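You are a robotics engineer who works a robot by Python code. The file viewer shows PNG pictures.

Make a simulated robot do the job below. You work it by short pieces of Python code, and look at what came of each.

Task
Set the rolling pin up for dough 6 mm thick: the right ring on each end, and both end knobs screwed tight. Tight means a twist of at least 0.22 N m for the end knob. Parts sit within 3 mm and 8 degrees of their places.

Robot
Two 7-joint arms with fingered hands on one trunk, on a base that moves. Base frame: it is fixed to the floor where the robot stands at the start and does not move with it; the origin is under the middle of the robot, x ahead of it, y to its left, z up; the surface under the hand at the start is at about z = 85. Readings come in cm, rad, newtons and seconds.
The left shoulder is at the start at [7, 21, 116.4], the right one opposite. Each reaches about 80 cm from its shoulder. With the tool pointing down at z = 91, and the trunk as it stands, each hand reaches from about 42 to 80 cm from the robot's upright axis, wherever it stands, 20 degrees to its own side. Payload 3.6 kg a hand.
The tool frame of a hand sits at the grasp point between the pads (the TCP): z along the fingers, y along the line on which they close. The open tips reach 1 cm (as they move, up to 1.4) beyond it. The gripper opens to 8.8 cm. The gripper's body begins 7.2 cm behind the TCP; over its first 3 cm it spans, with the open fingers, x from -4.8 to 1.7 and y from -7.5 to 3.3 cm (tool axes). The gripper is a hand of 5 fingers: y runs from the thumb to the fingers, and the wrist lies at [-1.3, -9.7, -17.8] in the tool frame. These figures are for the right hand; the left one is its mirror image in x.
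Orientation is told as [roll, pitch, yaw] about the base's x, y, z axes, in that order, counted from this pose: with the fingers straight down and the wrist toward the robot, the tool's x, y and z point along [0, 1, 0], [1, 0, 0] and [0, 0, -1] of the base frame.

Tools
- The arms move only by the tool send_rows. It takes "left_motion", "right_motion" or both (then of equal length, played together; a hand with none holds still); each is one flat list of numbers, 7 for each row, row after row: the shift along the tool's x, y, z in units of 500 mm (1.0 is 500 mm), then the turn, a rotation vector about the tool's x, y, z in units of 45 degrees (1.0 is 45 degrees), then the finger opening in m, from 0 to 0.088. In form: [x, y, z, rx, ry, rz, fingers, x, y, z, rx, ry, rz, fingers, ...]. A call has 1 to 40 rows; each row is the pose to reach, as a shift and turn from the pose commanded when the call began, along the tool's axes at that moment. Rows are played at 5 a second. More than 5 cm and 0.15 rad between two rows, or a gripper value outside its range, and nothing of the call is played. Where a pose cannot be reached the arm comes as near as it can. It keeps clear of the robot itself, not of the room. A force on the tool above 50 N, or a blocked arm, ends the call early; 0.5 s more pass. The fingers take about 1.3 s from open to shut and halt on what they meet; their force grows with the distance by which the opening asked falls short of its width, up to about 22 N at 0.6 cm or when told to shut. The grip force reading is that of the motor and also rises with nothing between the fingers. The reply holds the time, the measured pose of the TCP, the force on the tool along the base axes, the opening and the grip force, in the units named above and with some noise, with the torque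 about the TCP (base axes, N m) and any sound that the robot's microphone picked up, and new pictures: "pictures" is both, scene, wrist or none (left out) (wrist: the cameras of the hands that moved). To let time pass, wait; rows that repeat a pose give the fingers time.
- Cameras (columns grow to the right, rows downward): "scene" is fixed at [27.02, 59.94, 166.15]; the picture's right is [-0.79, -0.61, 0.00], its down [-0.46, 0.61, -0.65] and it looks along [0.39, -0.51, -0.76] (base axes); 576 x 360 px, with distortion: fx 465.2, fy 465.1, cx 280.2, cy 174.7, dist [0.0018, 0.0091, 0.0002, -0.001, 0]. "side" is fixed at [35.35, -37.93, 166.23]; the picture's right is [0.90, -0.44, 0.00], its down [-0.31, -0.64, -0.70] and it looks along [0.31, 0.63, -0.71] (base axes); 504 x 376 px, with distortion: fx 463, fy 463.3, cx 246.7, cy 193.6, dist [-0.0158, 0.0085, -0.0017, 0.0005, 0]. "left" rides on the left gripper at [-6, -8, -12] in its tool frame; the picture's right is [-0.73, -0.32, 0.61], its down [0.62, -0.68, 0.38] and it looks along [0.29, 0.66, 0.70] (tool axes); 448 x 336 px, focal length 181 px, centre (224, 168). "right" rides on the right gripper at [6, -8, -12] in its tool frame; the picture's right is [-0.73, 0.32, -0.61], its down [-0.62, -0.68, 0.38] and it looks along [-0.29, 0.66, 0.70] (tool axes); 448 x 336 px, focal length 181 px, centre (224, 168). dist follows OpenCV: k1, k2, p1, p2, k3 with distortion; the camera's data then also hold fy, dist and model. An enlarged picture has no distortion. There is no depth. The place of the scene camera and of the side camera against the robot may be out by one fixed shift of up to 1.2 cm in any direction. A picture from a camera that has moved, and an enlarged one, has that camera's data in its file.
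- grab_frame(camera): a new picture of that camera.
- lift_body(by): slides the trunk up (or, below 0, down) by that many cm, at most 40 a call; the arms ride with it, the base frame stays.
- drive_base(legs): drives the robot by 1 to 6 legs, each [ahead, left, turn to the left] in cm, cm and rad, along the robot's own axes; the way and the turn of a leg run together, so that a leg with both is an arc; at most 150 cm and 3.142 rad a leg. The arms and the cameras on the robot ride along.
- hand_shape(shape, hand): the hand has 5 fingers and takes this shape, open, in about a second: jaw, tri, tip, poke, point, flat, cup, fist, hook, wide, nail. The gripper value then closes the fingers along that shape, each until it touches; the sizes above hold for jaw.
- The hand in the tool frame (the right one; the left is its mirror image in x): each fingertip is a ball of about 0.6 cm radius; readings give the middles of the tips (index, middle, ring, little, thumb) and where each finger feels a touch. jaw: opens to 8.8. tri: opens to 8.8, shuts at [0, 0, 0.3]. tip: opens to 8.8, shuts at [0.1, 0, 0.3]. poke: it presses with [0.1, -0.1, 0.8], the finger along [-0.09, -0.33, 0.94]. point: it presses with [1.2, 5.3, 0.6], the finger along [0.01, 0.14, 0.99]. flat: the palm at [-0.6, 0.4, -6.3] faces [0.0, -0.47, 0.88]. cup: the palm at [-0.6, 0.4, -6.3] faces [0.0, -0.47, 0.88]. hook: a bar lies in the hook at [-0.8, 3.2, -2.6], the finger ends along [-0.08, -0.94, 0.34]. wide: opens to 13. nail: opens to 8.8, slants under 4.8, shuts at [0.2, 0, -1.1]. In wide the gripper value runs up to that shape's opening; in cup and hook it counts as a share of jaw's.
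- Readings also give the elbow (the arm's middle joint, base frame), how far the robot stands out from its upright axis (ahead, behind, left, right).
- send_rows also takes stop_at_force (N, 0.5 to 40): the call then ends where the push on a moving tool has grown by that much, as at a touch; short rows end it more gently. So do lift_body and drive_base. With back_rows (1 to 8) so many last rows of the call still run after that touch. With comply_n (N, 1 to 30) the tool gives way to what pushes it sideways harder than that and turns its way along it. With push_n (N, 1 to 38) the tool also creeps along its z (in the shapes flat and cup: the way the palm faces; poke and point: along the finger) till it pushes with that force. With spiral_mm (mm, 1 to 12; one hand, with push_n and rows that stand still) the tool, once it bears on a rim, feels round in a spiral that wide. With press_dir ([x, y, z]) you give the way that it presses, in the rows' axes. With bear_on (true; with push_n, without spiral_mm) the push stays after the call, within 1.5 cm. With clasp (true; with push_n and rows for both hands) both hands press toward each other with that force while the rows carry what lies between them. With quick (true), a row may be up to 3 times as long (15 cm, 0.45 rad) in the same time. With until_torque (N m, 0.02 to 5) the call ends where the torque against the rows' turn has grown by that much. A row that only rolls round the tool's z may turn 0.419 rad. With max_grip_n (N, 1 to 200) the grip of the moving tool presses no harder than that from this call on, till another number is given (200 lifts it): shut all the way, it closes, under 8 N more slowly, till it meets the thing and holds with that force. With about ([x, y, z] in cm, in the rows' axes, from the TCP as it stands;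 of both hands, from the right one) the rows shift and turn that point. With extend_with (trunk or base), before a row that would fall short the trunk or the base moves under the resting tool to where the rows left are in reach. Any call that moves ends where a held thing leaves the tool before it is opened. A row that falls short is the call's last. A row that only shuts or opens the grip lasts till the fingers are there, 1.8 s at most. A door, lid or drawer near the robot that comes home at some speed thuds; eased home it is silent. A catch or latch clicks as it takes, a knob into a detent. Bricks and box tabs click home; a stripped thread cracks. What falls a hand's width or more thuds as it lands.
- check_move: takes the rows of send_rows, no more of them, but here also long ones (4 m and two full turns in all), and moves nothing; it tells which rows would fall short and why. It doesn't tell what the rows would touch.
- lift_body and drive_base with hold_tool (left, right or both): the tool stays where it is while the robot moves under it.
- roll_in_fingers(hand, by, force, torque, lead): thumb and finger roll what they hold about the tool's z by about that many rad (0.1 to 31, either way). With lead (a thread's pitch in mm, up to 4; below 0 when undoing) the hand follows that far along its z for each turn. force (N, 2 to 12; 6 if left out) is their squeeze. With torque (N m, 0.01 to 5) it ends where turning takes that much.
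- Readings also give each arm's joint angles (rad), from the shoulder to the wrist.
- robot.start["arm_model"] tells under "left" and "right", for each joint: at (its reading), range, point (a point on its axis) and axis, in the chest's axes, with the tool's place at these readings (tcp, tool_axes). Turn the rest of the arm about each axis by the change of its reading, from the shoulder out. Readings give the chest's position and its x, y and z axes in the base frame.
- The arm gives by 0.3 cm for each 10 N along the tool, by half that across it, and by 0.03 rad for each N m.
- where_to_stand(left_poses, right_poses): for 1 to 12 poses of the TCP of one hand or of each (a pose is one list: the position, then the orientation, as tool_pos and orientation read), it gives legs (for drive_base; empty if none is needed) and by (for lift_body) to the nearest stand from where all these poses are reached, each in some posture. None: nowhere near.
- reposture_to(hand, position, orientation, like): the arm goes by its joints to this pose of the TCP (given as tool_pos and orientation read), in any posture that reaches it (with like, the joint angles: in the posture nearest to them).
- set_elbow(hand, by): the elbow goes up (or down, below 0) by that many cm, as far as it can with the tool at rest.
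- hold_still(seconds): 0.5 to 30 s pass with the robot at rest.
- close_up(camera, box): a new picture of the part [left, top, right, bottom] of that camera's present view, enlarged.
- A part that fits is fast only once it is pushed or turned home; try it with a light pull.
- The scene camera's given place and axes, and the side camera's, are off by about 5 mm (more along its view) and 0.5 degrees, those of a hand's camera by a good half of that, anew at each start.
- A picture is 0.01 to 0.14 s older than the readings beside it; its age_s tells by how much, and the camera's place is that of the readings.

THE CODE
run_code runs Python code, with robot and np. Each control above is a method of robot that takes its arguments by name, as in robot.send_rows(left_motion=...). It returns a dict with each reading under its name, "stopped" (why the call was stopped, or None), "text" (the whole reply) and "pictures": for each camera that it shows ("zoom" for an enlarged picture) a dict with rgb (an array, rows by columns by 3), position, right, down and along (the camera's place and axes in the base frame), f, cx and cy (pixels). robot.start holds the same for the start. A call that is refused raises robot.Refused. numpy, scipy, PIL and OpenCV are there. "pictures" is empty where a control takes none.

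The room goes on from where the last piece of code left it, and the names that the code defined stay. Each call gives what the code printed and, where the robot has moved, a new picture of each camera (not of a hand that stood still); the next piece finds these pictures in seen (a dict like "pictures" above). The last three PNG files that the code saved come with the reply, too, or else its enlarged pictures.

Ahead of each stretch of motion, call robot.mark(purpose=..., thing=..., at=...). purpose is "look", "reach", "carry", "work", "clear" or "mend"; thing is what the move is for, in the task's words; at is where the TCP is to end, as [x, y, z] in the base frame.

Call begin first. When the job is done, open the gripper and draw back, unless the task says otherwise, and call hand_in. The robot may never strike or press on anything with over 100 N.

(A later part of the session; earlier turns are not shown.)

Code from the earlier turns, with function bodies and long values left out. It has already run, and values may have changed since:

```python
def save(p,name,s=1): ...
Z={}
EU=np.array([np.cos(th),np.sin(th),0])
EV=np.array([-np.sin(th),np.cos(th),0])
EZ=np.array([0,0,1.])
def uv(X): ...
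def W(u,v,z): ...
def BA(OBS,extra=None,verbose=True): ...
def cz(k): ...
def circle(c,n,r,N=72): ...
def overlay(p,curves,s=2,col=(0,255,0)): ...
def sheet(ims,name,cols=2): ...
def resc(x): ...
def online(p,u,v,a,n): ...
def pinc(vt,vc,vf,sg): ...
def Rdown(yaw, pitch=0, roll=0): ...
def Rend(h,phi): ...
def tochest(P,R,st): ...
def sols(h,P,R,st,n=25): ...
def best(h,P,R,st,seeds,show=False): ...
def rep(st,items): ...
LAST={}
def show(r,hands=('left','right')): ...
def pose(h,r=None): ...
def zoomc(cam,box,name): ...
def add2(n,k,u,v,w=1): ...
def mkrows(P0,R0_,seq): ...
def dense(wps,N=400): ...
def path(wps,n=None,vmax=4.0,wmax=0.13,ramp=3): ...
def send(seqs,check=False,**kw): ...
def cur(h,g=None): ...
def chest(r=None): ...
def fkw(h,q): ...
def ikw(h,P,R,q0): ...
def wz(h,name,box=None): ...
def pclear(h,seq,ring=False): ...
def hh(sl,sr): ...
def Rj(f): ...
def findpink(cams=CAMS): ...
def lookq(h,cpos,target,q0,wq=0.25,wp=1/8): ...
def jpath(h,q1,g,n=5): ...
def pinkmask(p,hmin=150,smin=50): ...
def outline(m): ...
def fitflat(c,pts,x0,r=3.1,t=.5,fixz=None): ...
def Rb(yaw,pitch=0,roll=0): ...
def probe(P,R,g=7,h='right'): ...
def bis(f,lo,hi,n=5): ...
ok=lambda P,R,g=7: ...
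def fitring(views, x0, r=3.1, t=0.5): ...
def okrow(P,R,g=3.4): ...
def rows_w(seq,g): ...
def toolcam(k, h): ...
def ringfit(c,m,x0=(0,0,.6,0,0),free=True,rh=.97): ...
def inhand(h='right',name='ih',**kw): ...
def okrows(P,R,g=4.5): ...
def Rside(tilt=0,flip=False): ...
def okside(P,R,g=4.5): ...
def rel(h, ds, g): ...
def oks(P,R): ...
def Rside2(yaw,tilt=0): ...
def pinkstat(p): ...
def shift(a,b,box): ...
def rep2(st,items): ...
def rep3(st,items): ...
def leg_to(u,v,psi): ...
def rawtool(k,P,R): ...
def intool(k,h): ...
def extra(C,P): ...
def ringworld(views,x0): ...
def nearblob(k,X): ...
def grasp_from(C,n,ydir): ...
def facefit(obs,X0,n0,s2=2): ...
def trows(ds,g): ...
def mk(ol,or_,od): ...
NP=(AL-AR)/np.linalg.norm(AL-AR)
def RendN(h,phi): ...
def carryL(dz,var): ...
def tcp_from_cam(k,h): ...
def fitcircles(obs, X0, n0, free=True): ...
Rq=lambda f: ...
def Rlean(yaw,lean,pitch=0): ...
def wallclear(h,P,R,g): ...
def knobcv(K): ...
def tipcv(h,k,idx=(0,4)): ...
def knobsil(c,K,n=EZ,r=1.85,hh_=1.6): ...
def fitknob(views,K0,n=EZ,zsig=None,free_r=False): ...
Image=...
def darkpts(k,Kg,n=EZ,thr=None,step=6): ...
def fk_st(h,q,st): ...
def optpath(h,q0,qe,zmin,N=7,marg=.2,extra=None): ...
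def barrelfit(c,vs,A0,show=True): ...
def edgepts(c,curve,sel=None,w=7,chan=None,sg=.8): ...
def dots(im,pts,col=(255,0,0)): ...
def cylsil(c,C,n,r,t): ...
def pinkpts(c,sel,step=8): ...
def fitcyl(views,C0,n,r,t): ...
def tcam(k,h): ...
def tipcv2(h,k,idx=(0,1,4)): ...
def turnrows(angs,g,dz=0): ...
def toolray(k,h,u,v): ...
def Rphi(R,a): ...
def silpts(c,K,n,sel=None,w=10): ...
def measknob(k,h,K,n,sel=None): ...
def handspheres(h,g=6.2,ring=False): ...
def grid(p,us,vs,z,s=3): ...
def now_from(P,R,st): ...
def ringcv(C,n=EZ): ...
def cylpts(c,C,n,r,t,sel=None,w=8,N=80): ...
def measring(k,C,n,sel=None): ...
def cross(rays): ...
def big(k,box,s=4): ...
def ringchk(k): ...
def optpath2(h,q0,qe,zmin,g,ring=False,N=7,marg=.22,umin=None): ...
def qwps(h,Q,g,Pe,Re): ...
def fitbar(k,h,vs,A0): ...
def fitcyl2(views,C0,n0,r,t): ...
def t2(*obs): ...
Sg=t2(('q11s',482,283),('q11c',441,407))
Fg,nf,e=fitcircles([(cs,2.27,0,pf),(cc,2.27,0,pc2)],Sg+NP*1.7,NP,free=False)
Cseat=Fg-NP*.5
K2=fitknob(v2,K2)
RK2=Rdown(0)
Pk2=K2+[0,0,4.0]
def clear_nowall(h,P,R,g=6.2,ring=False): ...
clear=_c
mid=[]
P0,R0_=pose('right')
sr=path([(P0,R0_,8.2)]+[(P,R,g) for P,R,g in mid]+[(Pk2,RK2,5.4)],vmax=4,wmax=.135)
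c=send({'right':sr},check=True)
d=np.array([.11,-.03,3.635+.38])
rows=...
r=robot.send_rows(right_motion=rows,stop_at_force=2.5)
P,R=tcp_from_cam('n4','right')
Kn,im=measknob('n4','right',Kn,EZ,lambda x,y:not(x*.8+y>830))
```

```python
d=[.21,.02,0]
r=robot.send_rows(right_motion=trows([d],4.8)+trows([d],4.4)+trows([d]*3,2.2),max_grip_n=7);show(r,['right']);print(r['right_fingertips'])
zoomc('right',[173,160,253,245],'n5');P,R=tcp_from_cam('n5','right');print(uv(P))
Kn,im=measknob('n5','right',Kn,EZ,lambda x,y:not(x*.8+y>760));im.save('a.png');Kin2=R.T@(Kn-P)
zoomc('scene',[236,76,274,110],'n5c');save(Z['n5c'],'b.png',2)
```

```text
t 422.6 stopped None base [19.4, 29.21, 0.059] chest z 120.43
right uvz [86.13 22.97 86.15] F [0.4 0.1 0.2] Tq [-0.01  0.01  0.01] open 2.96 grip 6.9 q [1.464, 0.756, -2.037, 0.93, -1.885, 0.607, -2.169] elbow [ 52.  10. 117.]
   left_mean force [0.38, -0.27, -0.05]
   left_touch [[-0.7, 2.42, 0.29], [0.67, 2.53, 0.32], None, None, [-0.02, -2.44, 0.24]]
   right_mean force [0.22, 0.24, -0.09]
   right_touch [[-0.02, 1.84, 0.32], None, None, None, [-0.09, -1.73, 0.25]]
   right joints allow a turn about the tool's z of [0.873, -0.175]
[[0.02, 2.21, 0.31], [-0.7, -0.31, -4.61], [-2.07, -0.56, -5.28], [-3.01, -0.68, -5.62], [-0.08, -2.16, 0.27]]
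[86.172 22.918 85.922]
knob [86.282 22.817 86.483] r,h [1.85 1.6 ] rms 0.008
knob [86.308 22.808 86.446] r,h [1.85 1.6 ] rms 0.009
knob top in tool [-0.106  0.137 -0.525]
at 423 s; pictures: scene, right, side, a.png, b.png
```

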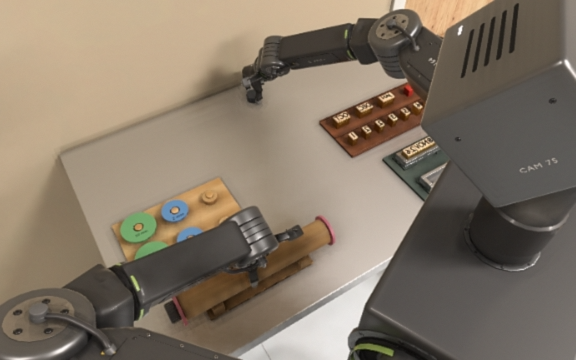

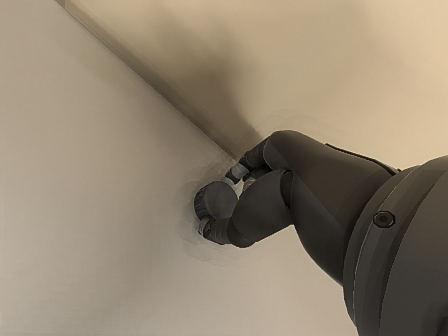

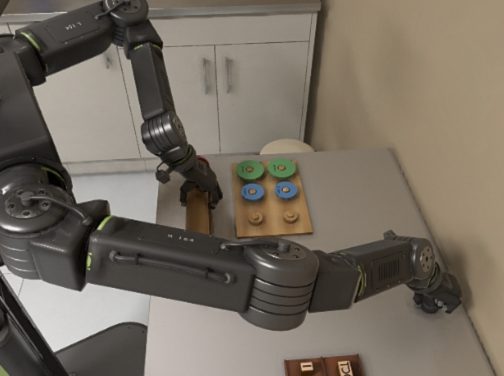

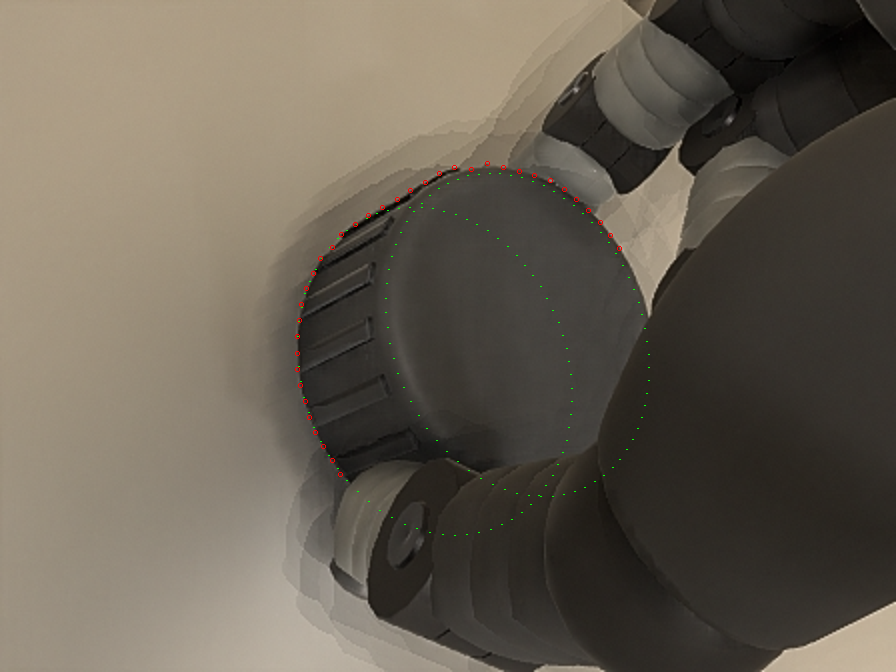

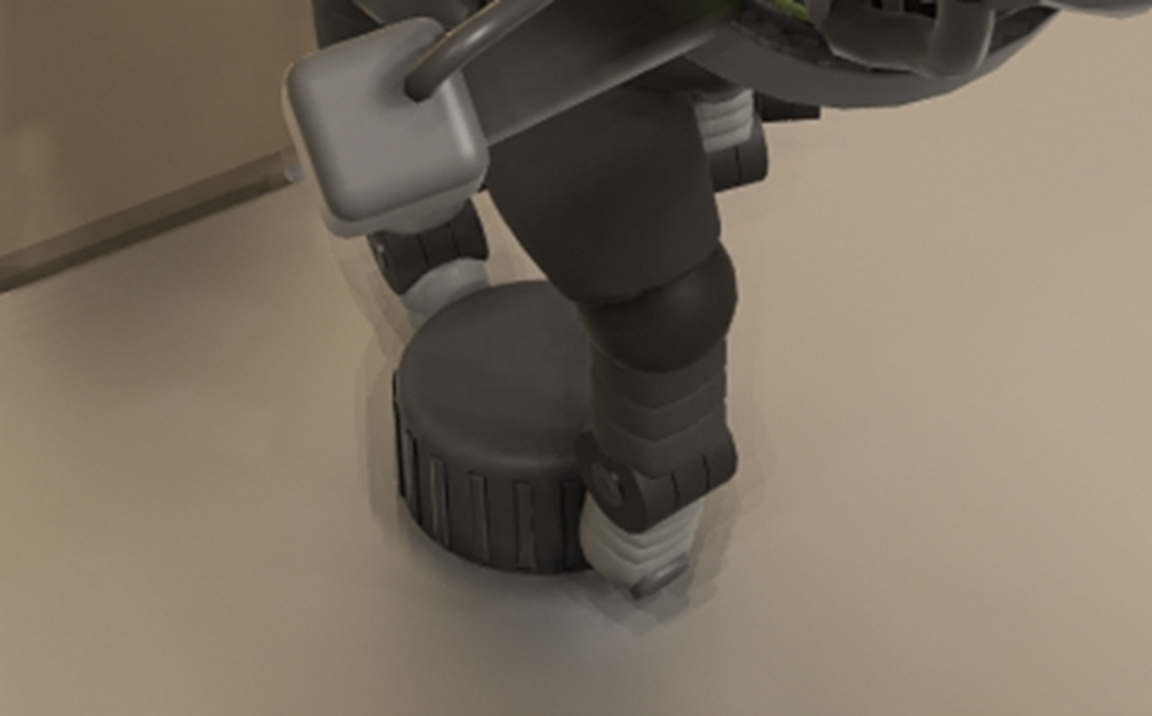

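```python
RE=RendN('right',40)
Sr=W(41.03,31.42,89.38)
Pq=Sr-NP*3.7+[0,0,.7]
P0,R0_=pose('right');q0=np.array(LAST['r']['right_joint angles'])
Pl=P0+EZ*3.0-EU*1.0;ql,e=ikw('right',Pl,R0_,q0)
qe,e=ikw('right',Pq,RE,[1.3,1.55,-2.15,2.2,-0.45,0.6,-1.4]);print(qe,e)
_c=clear;clear=clear_nowall
Q=optpath2('right',ql,qe,3.2,3.0,umin=41);clear=_c
d=P0-fkw('right',q0)[0];mid=[]
for i,q in enumerate(Q[1:-1]):
    P,R=fkw('right',q);print(np.round(q,2),np.round(uv(P),1));mid.append((P+d*(1-(i+1)/8),R,2.2))
sr=path([(P0,R0_,2.2),(P0+EZ*1.5,R0_,2.2),(Pl,R0_,2.2)]+mid+[(Pq,RE,2.2)],vmax=3.6,wmax=.13)
print(len(sr));pclear('right',[(P,R,3) for P,R,g in sr])
print(send({'right':sr},check=True)['text'])
```

```text
[ 1.289  1.576 -2.171  2.172 -0.521  0.668 -1.286] 9.538962352738504e-05
[ 1.59  0.97 -2.01  1.27 -1.72  0.72 -2.01] [79.9 23.8 90.1]
[ 1.61  1.11 -1.99  1.45 -1.53  0.75 -1.9 ] [74.6 24.5 91.1]
[ 1.61  1.24 -1.98  1.6  -1.34  0.77 -1.79] [69.2 25.2 92.1]
[ 1.59  1.36 -1.98  1.75 -1.16  0.78 -1.68] [63.7 25.9 92.9]
[ 1.55  1.46 -1.99  1.88 -0.99  0.78 -1.56] [58.1 26.5 93.5]
[ 1.49  1.54 -2.02  2.   -0.82  0.78 -1.45] [52.5 27.  93.6]
[ 1.41  1.59 -2.08  2.1  -0.66  0.76 -1.33] [46.8 27.4 92.8]
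25
right table [1.2 3.  3.8 3.8 3.8 3.9 4.1 4.3 4.5 4.7 4.8 4.9 4.9 4.8 4.7 4.5 4.3 4.1 3.9 3.5 3.1 2.5 1.6 1.  0.7]
right board [18.9 19.8 20.4 21.5 21.3 20.3 19.2 18.3 17.6 17.2 17.1 16.9 16.7 16.5 16.3 16.1 15.9 15.7 15.5 15.3 15.3 15.6 16.2 16.4 16.5]
right pin [32.3 32.5 31.7 31.8 32.  31.9 31.3 29.2 27.2 25.4 23.5 21.6 19.8 18.  16.3 14.4 12.2 10.1  8.3  6.7  5.4  4.6  4.4  4.3  4.2]
right stamps [14.4 15.2 14.3 13.7 13.1 11.8 10.5  9.2  7.8  6.9  6.8  6.9  7.1  7.3  7.6  7.3  7.4  7.5  7.3  7.   6.4  5.6  4.7  3.9  3.6]
right wall [ 2.5  3.1  5.4  6.7  7.9  9.3 11.1 13.2 15.2 17.3 19.5 21.8 22.8 23.8 24.9 26.1 27.3 28.7 30.1 31.6 33.3 35.4 37.5 38.9 39.6]
every row is in reach
right fingertips at the last pose, as now bent (base frame): [[46.9, 11.7, 88.2], [46.1, 6.7, 90.6], [45.1, 6.5, 91.7], [44.4, 6.4, 92.4], [49.5, 10.7, 91.6]]
at 423 s; pictures: scene, side
```

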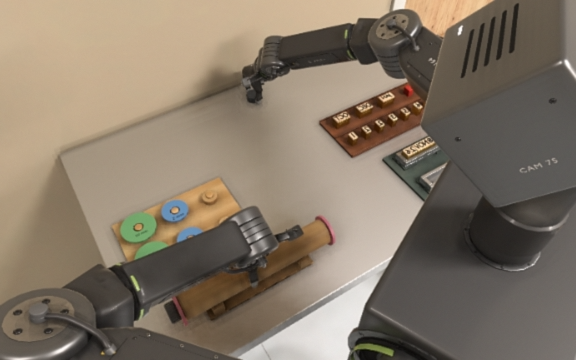

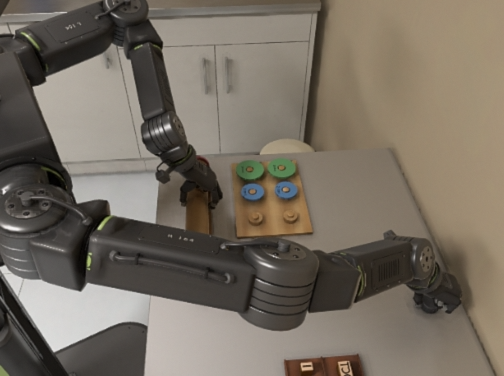

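```python
robot.mark(purpose='carry',thing='end knob',at=[float(x) for x in Sr-NP*.5])
r=send({'right':sr});print(r['right_fingertips'])
zoomc('right',[160,160,255,255],'n6');zoomc('side',[176,252,222,306],'n6s');zoomc('scene',[310,200,364,250],'n6c')
P,R=tcp_from_cam('n6','right');print(uv(P),uv(R[:,2]))
Kw=P+R@Kin2;nz=-R[:,2]
def kcv(K,n): return [circle(K-n*.07,n,1.72),circle(K-n*1.6,n,1.82),circle(K-n*1.6,n,.52)]
scv=[circle(Sg,NP,.33)]+ringcv(Cseat,-NP)
for k,n in(('n6','a'),('n6s','b'),('n6c','c')): overlay(cz(k),kcv(Kw,nz)+scv).save(n+'.png')
```

```text
t 428.3 stopped None base [19.4, 29.21, 0.059] chest z 120.69
right uvz [40.86 27.57 90.02] F [-0.7 -0.4 -1. ] Tq [0.03 0.06 0.02] open 2.9 grip 6.9 q [1.115, 1.576, -2.005, 2.168, -0.518, 0.672, -1.297] elbow [ 37.  -9. 118.]
   left_touch [[-0.86, 2.5, 0.27], [0.85, 2.53, 0.28], None, None, [-0.01, -2.42, 0.22]]
   right_touch [[0.06, 1.85, 0.27], None, None, None, [-0.1, -1.7, 0.26]]
   right joints allow a turn about the tool's z of [1.222, -0.873]
[[0.02, 2.21, 0.31], [-0.72, -0.27, -4.9], [-2.1, -0.45, -5.57], [-3.06, -0.53, -5.94], [0.02, -2.09, 0.31]]
[40.914 27.644 89.715] [0.005 1.    0.001]
at 428 s; pictures: scene, right, side, a.png, b.png, c.png
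```

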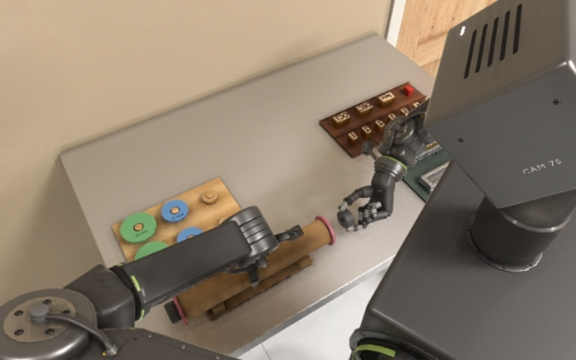

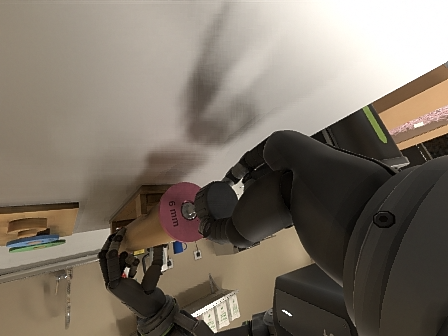

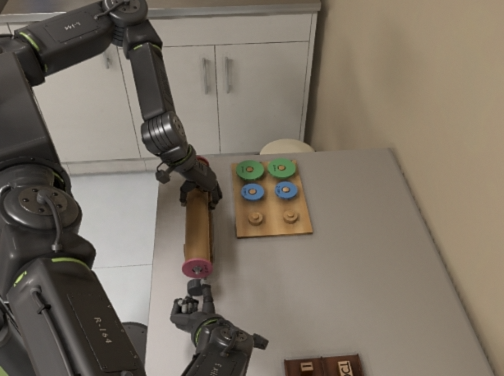

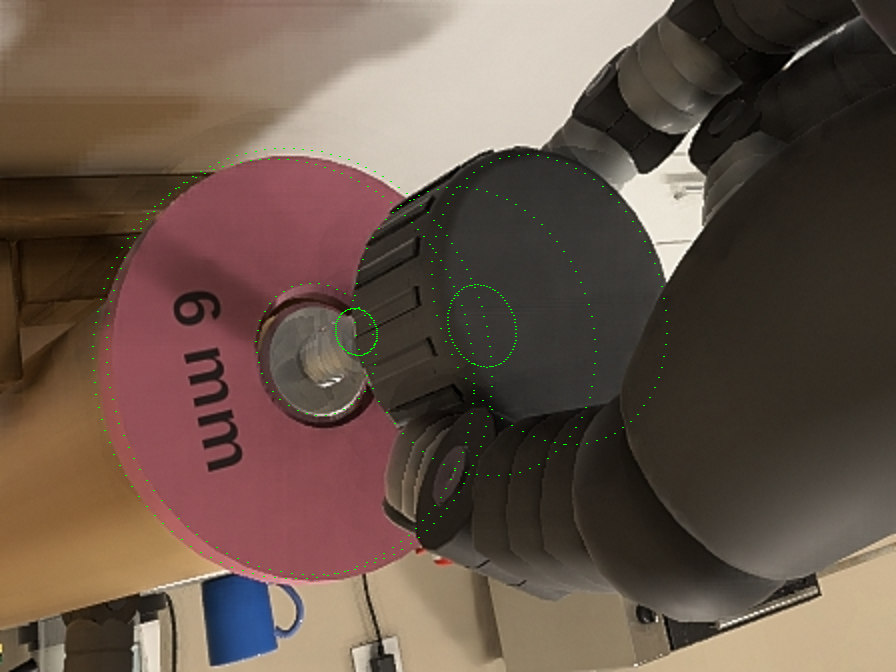

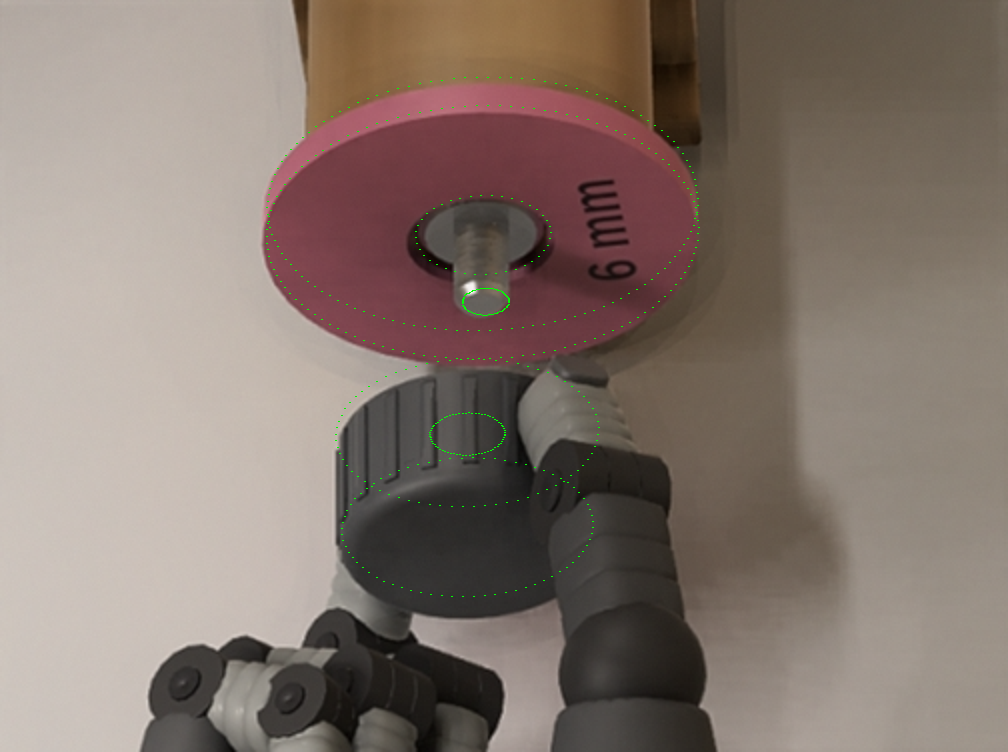

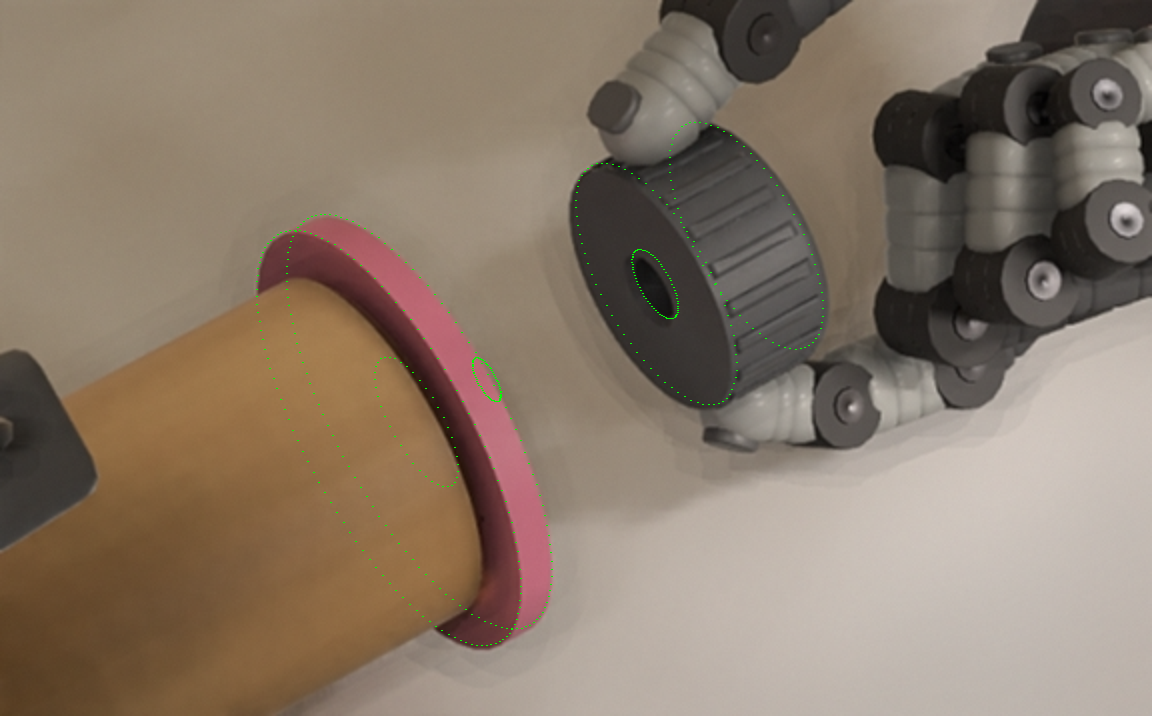

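```python
def knoboff(ks,kc,kh,Kw,sels,selc,selh,selr):
    cs,cc,c=cz(ks),cz(kc),cz(kh);P,R=tcp_from_cam(kh,'right');nz=-R[:,2];K=Kw
    for w in(12,5):
        ps=silpts(cs,K,nz,sels,w);pc=silpts(cc,K,nz,selc,w);K=fitknob([(cs,ps),(cc,pc)],K,nz)
    o=axS-(K-nz*1.6);print('fixed: stud - knob face',uv(o),'across',uv(o-NP*(o@NP)))
    dots(overlay(cs,kcv(K,nz)),ps).save('a.png');dots(overlay(cc,kcv(K,nz)),pc).save('b.png')
    Kh,im=measknob(kh,'right',P+R@Kin2,nz,selh)
    C=Cseat+EZ*.2
    for w in(12,5):
        pp=cylpts(c,C,-NP,3.1,.5,selr,w);C,e=fitcyl([(c,pp)],C,-NP,3.1,.5)
    o=C+EZ*.07-NP*1.2-(Kh-nz*1.6);print('hand: ring',uv(C),e,'stud - knob face',uv(o),'across',uv(o-NP*(o@NP)))
    dots(im,pp).save('c.png');return K
S2=t2(('n6s',482,304),('n6c',484,380))
cs,cc=cz('n6s'),cz('n6c');C=Cseat
for w in (10,5):
    ps=cylpts(cs,C,-NP,3.1,.5,lambda x,y:y<330,w);pc=cylpts(cc,C,-NP,3.1,.5,lambda x,y:x-y*.5>190 or y>630 or (y<285 and x<290),w)
    C,nr,e=fitcyl2([(cs,ps),(cc,pc)],C,-NP,3.1,.5)
print('ring',uv(C),uv(nr),e)
axS=(Sg+Fg-NP*1.7)/2;print(uv(axS))
Kfx=knoboff('n6s','n6c','n6',Kw-EZ*.2,lambda x,y:(x<500 and y<555) or (y>600 and 410<x<540),lambda x,y:not(y<175 and 600<x<720) and not(y>350 and x>700),lambda x,y:y<300 or x<380 and y<390,lambda x,y:x<380)
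```

```text
[40.967 31.328 89.083] [('n6s', 0.04), ('n6c', 0.04)]
ring [40.932 32.471 88.992] [-0.014 -1.     0.004] 0.016
[40.964 31.317 89.084]
knob [40.796 27.044 89.427] r,h [1.88  1.626] rms 0.057
knob [40.799 27.04  89.436] r,h [1.879 1.627] rms 0.047
fixed: stud - knob face [ 0.156  2.676 -0.354] across [ 0.139 -0.001 -0.354]
knob [40.861 26.972 89.705] r,h [1.849 1.6  ] rms 0.043
knob [40.795 27.052 89.679] r,h [1.849 1.6  ] rms 0.034
knob top in tool [-0.066  0.102 -0.592]
hand: ring [40.859 32.621 89.137] 0.031 stud - knob face [ 0.047  2.769 -0.474] across [ 0.029 -0.    -0.473]
at 428 s; pictures: a.png, b.png, c.png
```

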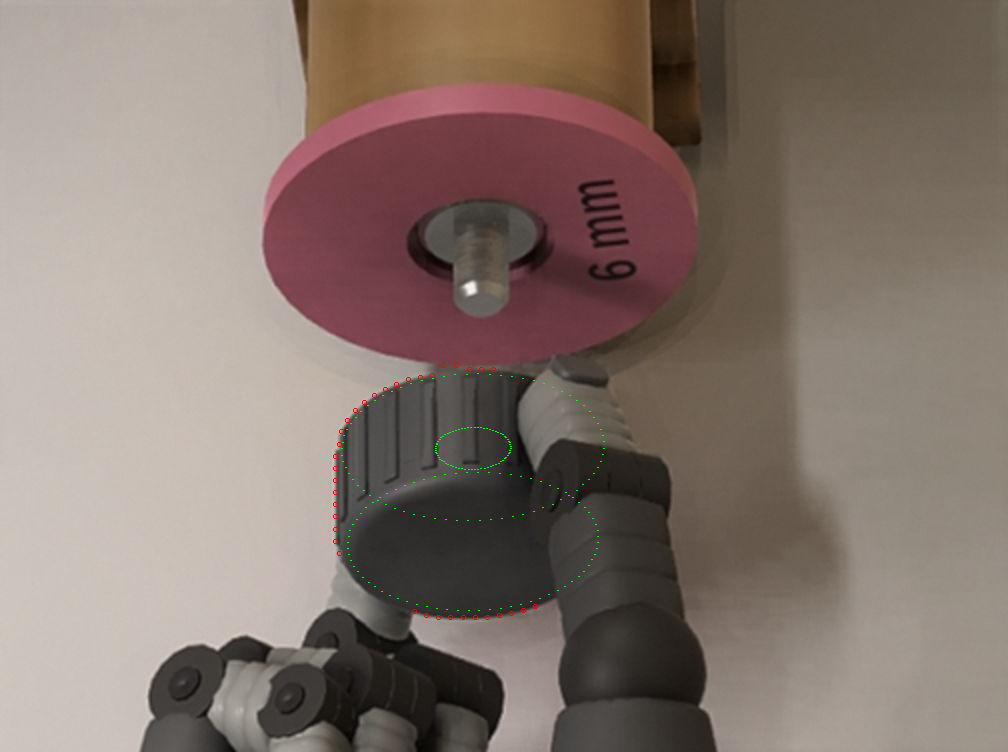

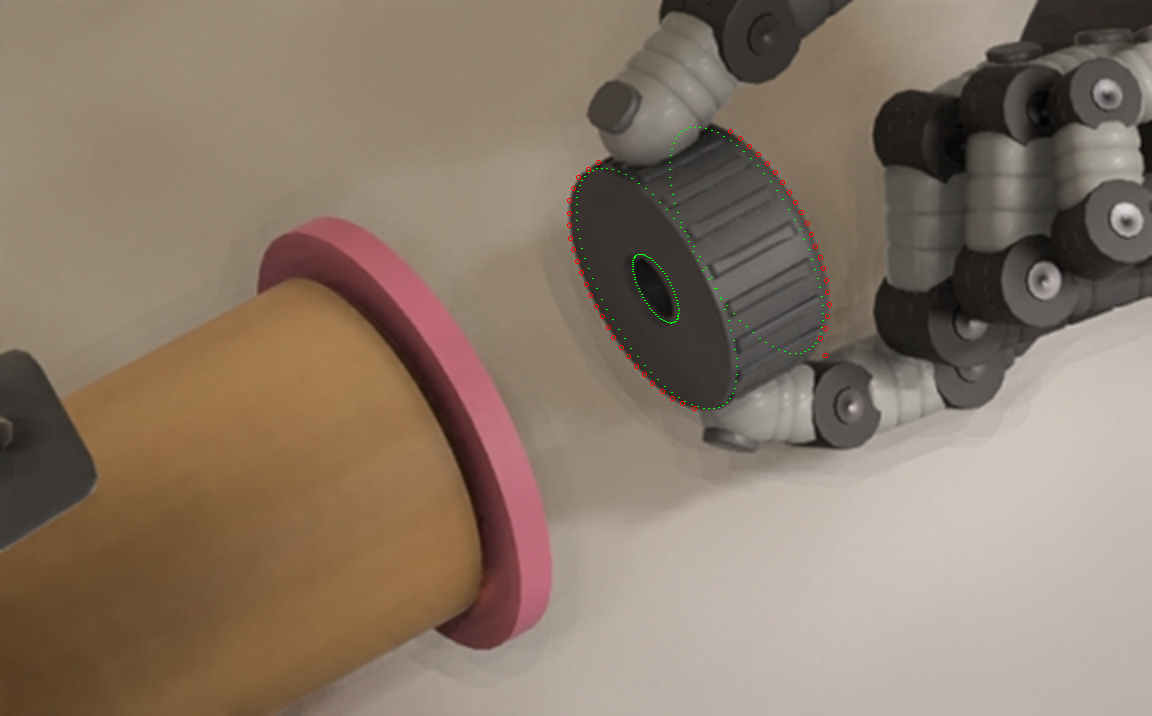

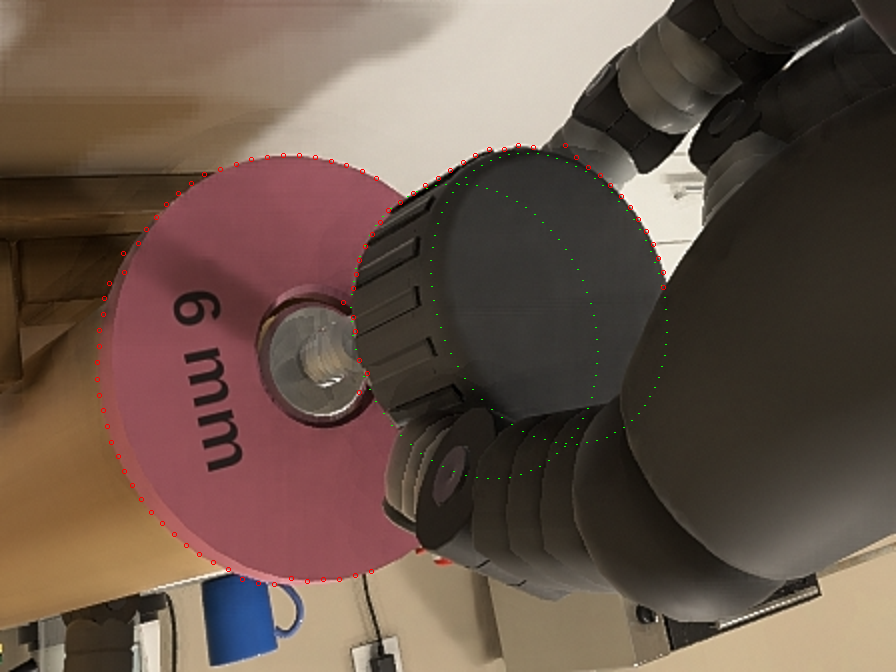

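```python
dl=EU*.09-EZ*.40
ds=[dl*min(1,f*1.6)+NP*2.15*f for f in (.15,.45,.75,.94,1,1)]
r=robot.send_rows(right_motion=rel('right',ds,2.2));show(r)
zoomc('right',[160,160,255,255],'n7');zoomc('side',[176,250,222,298],'n7s');zoomc('scene',[308,204,358,250],'n7c')
Kw=Kfx+ds[-1];P,R=tcp_from_cam('n7','right');print(uv(P),uv(R[:,2]));nz=-R[:,2]
overlay(cz('n7s'),kcv(Kw,nz)).save('a.png');overlay(cz('n7c'),kcv(Kw,nz)).save('b.png');overlay(cz('n7'),kcv(P+R@Kin2,nz)).save('c.png')
```

```text
t 430.3 stopped None base [19.4, 29.21, 0.059] chest z 120.69
left uvz [41.17 50.1  89.58] F [-0.8 -0.9 -0.9] Tq [ 0.05 -0.01 -0.05] open 4.07 grip 17.0 q [1.63, 0.403, -2.035, 2.175, -2.22, 1.134, -1.597] elbow [ 28.  77. 121.]
right uvz [40.96 29.73 89.48] F [0.  0.  0.4] Tq [ 0.    0.   -0.03] open 2.9 grip 6.9 q [1.108, 1.508, -1.997, 2.173, -0.522, 0.607, -1.264] elbow [ 38.  -8. 118.]
   left_touch [[-0.67, 2.53, 0.34], [0.67, 2.48, 0.34], None, None, [0.02, -2.46, 0.23]]
   right_touch [[0.03, 1.8, 0.31], None, None, None, [-0.18, -1.71, 0.28]]
   right joints allow a turn about the tool's z of [1.222, -3.665]
[40.879 29.895 89.364] [ 0.002  1.    -0.   ]
at 430 s; pictures: scene, right, side, a.png, b.png, c.png
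```

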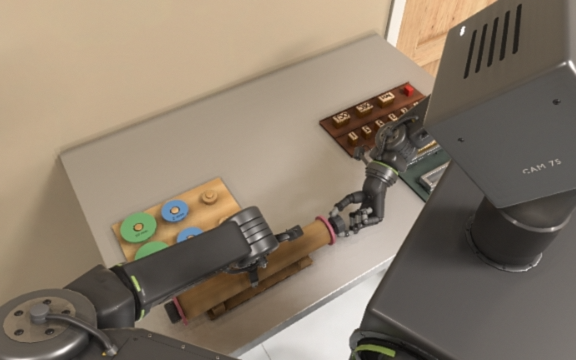

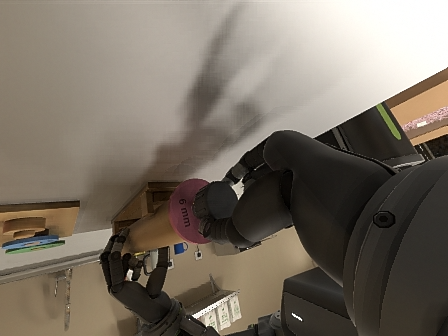

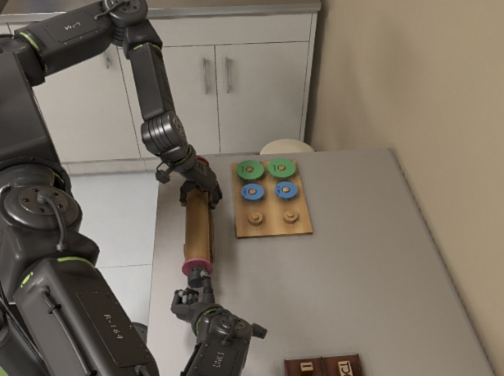

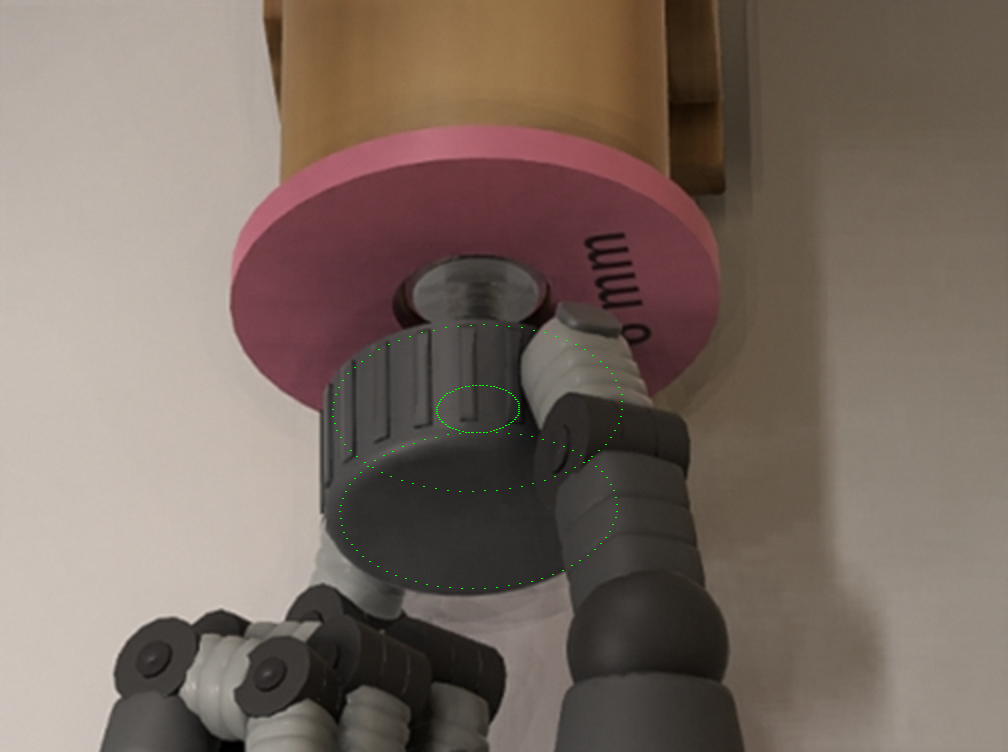

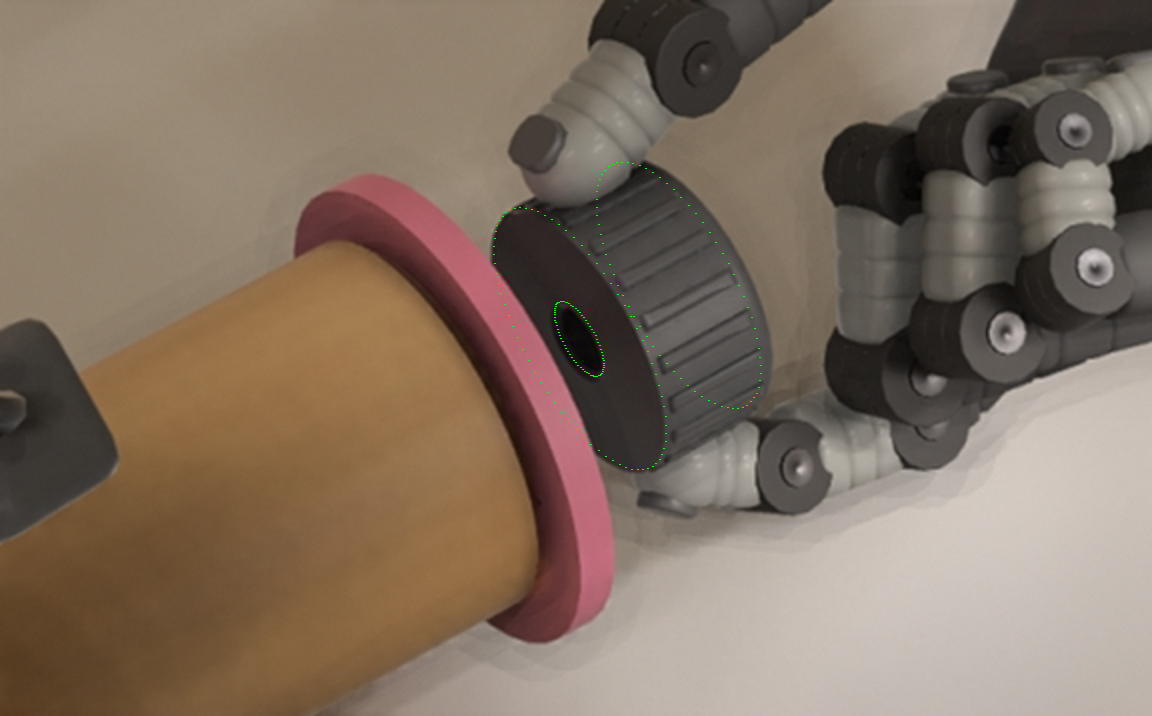

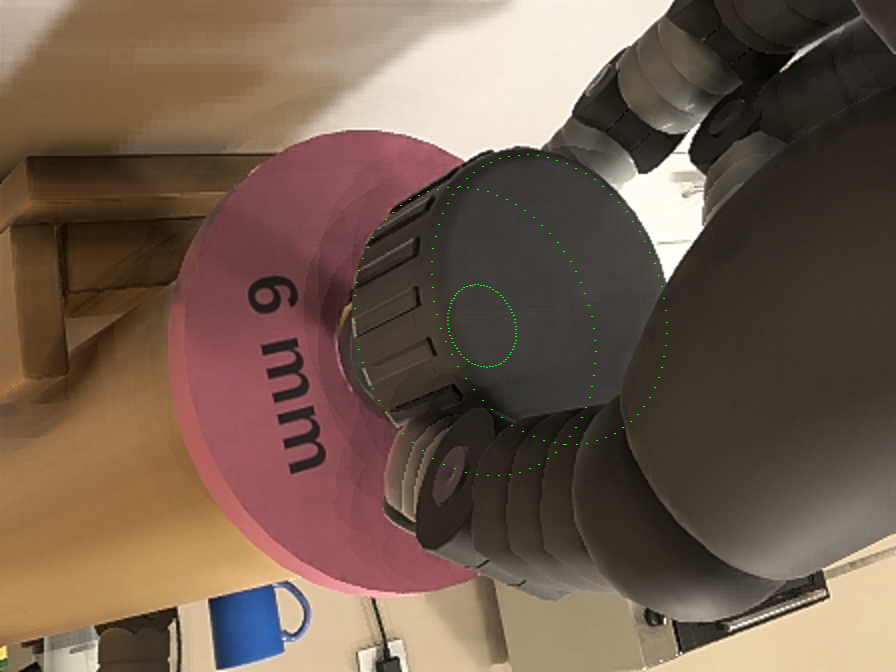

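```python
robot.mark(purpose='work',thing='end knob',at=[float(x) for x in Sr-NP*.5])
ds=[EU*.04+EZ*.01+NP*d for d in (.15,.32,.48,.63,.78,.93,1.06,1.17,1.26,1.34,1.42,1.5)]
r=robot.send_rows(right_motion=rel('right',ds,1.7),max_grip_n=11,stop_at_force=2.0);show(r)
zoomc('right',[160,160,255,255],'n8');zoomc('side',[176,250,222,298],'n8s');zoomc('scene',[308,204,358,250],'n8c')
P,R=tcp_from_cam('n8','right');print(uv(P),uv(R[:,2]))
save(Z['n8s'],'a.png',2);save(Z['n8c'],'b.png',2);overlay(cz('n8'),kcv(P+R@Kin2,-R[:,2])).save('c.png')
```

```text
t 433.4 stopped stopped in row 12 (right hand): the force on the tool changed by as much as was asked; the commanded pose now lies on the row's line, as far along as the tool got base [19.4, 29.21, 0.059] chest z 120.69
left uvz [41.2  50.14 89.57] F [-0.6  0.4 -0.1] Tq [0.04 0.04 0.03] open 4.07 grip 17.5 q [1.63, 0.403, -2.035, 2.175, -2.22, 1.134, -1.597] elbow [ 28.  77. 121.]
right uvz [41.07 31.09 89.36] F [ 0.1 -0.9 -0.5] Tq [ 0.03 -0.04 -0.03] open 2.86 grip 11.0 q [1.11, 1.468, -1.988, 2.176, -0.534, 0.571, -1.225] elbow [ 39.  -8. 117.]
   left_touch [[-0.71, 2.55, 0.31], [0.8, 2.49, 0.32], None, None, [0.02, -2.45, 0.22]]
   right_touch [[0.02, 1.86, 0.33], None, None, None, [0.05, -1.75, 0.19]]
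   right joints allow a turn about the tool's z of [1.396, -0.524]
   stopped in row 12 (right hand) the force on the tool changed by as much as was asked; the commanded pose now lies on the row's line, as far along as the tool got
[41.121 31.19  89.308] [ 0.003  1.    -0.001]
at 433 s; pictures: scene, right, side, a.png, b.png, c.png
```

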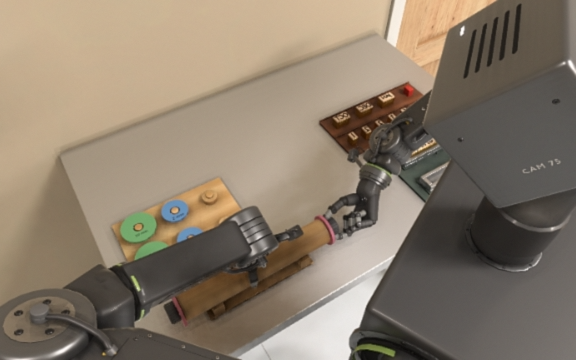

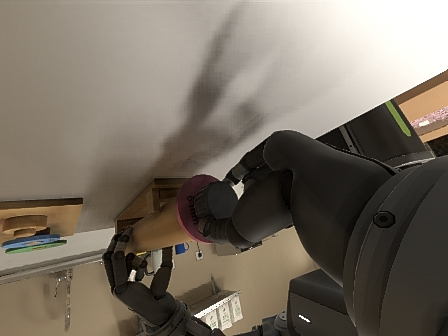

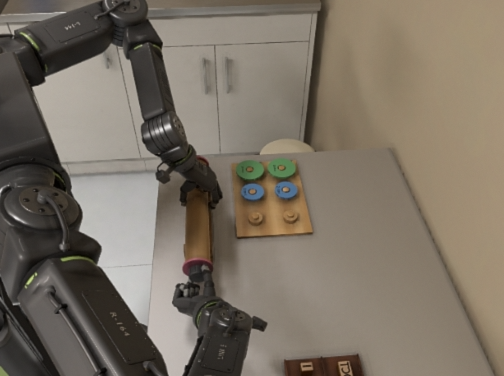

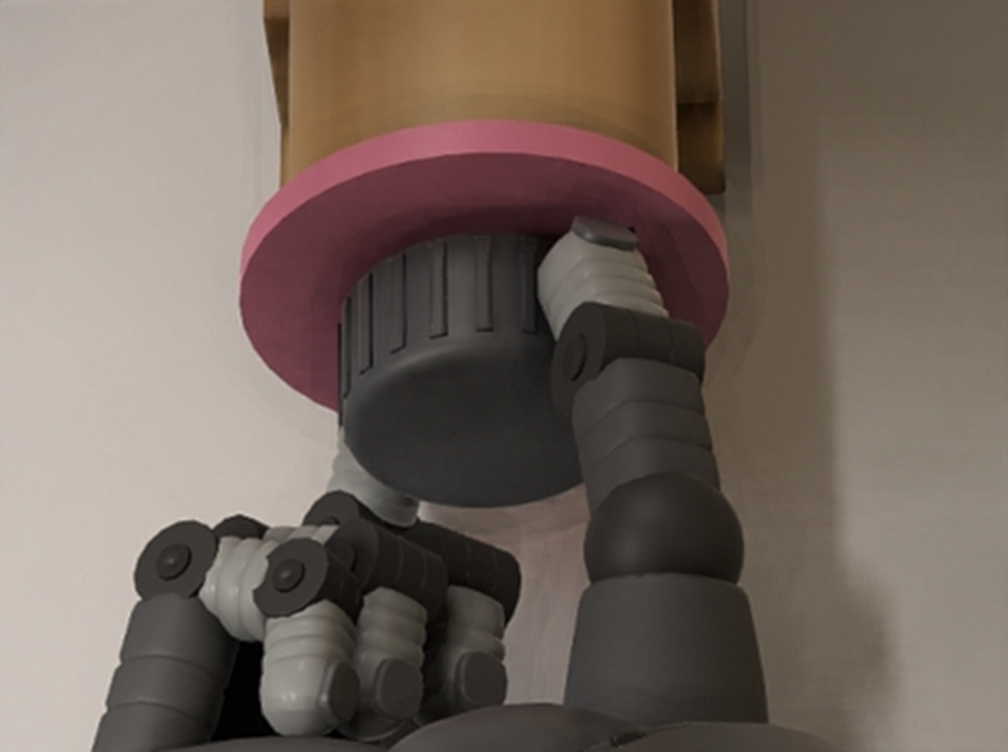

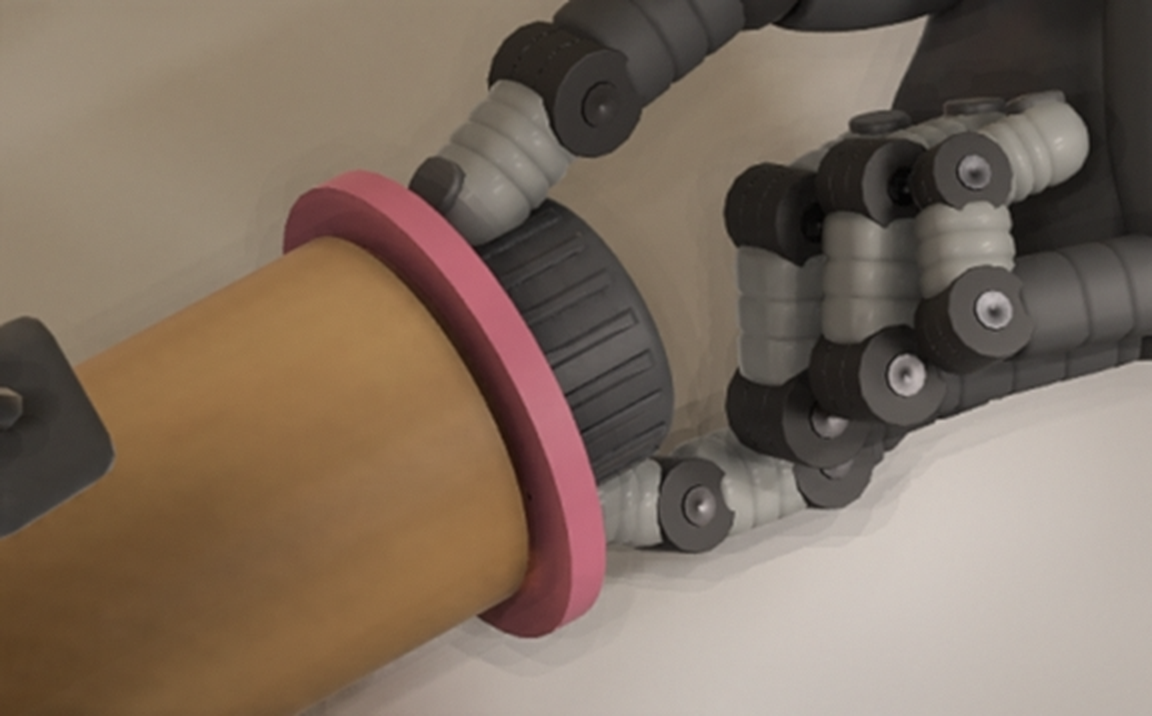

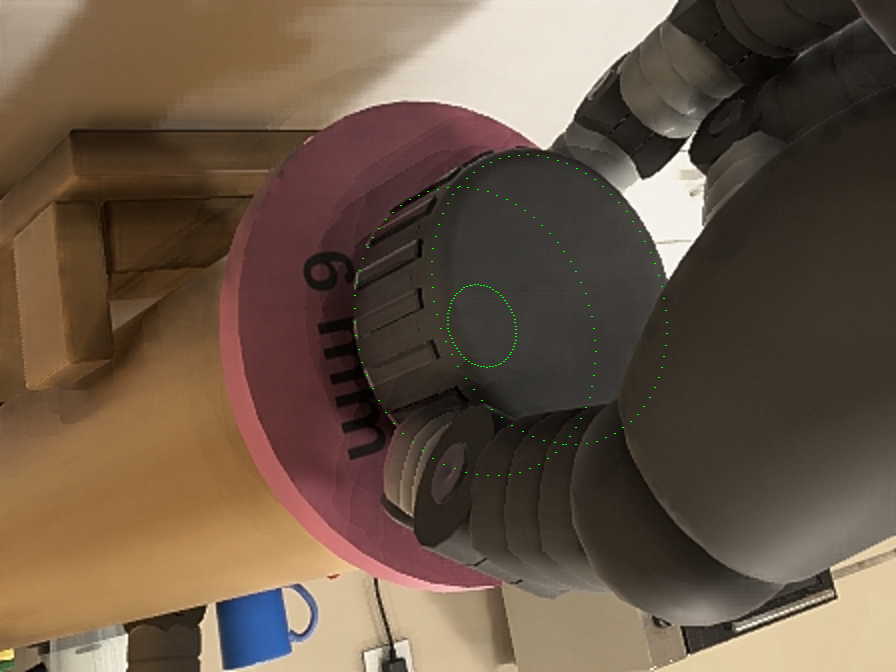

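```python
P,R=pose('right');phi=np.degrees(np.arctan2(-uv(R[:,1])[0],-R[2,1]));print(phi)
a=np.radians(63-phi);angs=[a*f for f in(.02,.12,.32,.55,.77,.93,1)]
print([round(float(clear('right',P,Rphi(R,x),3)['table']),1) for x in angs])
r=robot.send_rows(right_motion=turnrows(angs,1.7),push_n=2.5,about=[-.07,.1,0],until_torque=.15);show(r)
zoomc('side',[176,250,222,298],'n9s');zoomc('scene',[308,204,358,250],'n9c');zoomc('right',[160,160,255,255],'n9');print(uv(tcp_from_cam('n9','right')[0]))
r=robot.send_rows(right_motion=rel('right',[-NP*d for d in (.07,.14,.21,.28,.33)],1.7),stop_at_force=3.0);show(r)
zoomc('side',[176,250,222,298],'n10s');zoomc('scene',[308,204,358,250],'n10c');zoomc('right',[160,160,255,255],'n10');print(uv(tcp_from_cam('n10','right')[0]))
sheet([Image.fromarray(Z[k]['rgb']) for k in('n9s','n10s','n9c','n10c','n9','n10')],'a.png')
```

```text
40.095373588002396
[0.0, 0.1, 0.3, 0.6, 0.8, 0.9, 0.6]
t 435.3 stopped None base [19.4, 29.21, 0.059] chest z 120.69
left uvz [41.23 50.16 89.56] F [0.3 1.9 0.1] Tq [ 0.01 -0.02  0.04] open 4.07 grip 17.0 q [1.63, 0.403, -2.035, 2.171, -2.218, 1.133, -1.599] elbow [ 28.  77. 121.]
right uvz [41.08 31.   89.41] F [ 0.2 -2.   1.5] Tq [-0.01  0.01  0.  ] open 2.8 grip 11.8 q [1.072, 1.375, -1.965, 2.019, -0.304, 0.843, -1.107] elbow [ 41.  -7. 116.]
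   left_touch [[-0.71, 2.52, 0.28], [0.85, 2.55, 0.25], None, None, [0.12, -2.52, 0.24]]
   right_touch [[0.1, 1.76, 0.35], None, None, None, [-0.1, -1.7, 0.3]]
   right joints allow a turn about the tool's z of [1.047, -0.873]
[41.069 31.326 89.263]
t 436.5 stopped None base [19.4, 29.21, 0.059] chest z 120.69
left uvz [41.23 50.12 89.56] F [ 0.3 -1.8 -0.1] Tq [0.   0.   0.04] open 4.07 grip 16.8 q [1.63, 0.401, -2.033, 2.171, -2.218, 1.133, -1.597] elbow [ 28.  77. 121.]
right uvz [41.13 30.93 89.54] F [-0.3  1.8  1.2] Tq [ 0.   -0.03  0.  ] open 2.8 grip 11.1 q [1.072, 1.382, -1.963, 2.019, -0.305, 0.85, -1.107] elbow [ 41.  -6. 116.]
   left_touch [[-0.71, 2.49, 0.14], [0.87, 2.48, 0.24], None, None, [-0.01, -2.48, 0.21]]
   right_touch [[0.14, 1.85, 0.22], None, None, None, [-0.04, -1.7, 0.33]]
   right joints allow a turn about the tool's z of [0.873, -0.873]
[40.978 31.118 89.411]
at 437 s; pictures: scene, right, side, a.png
```

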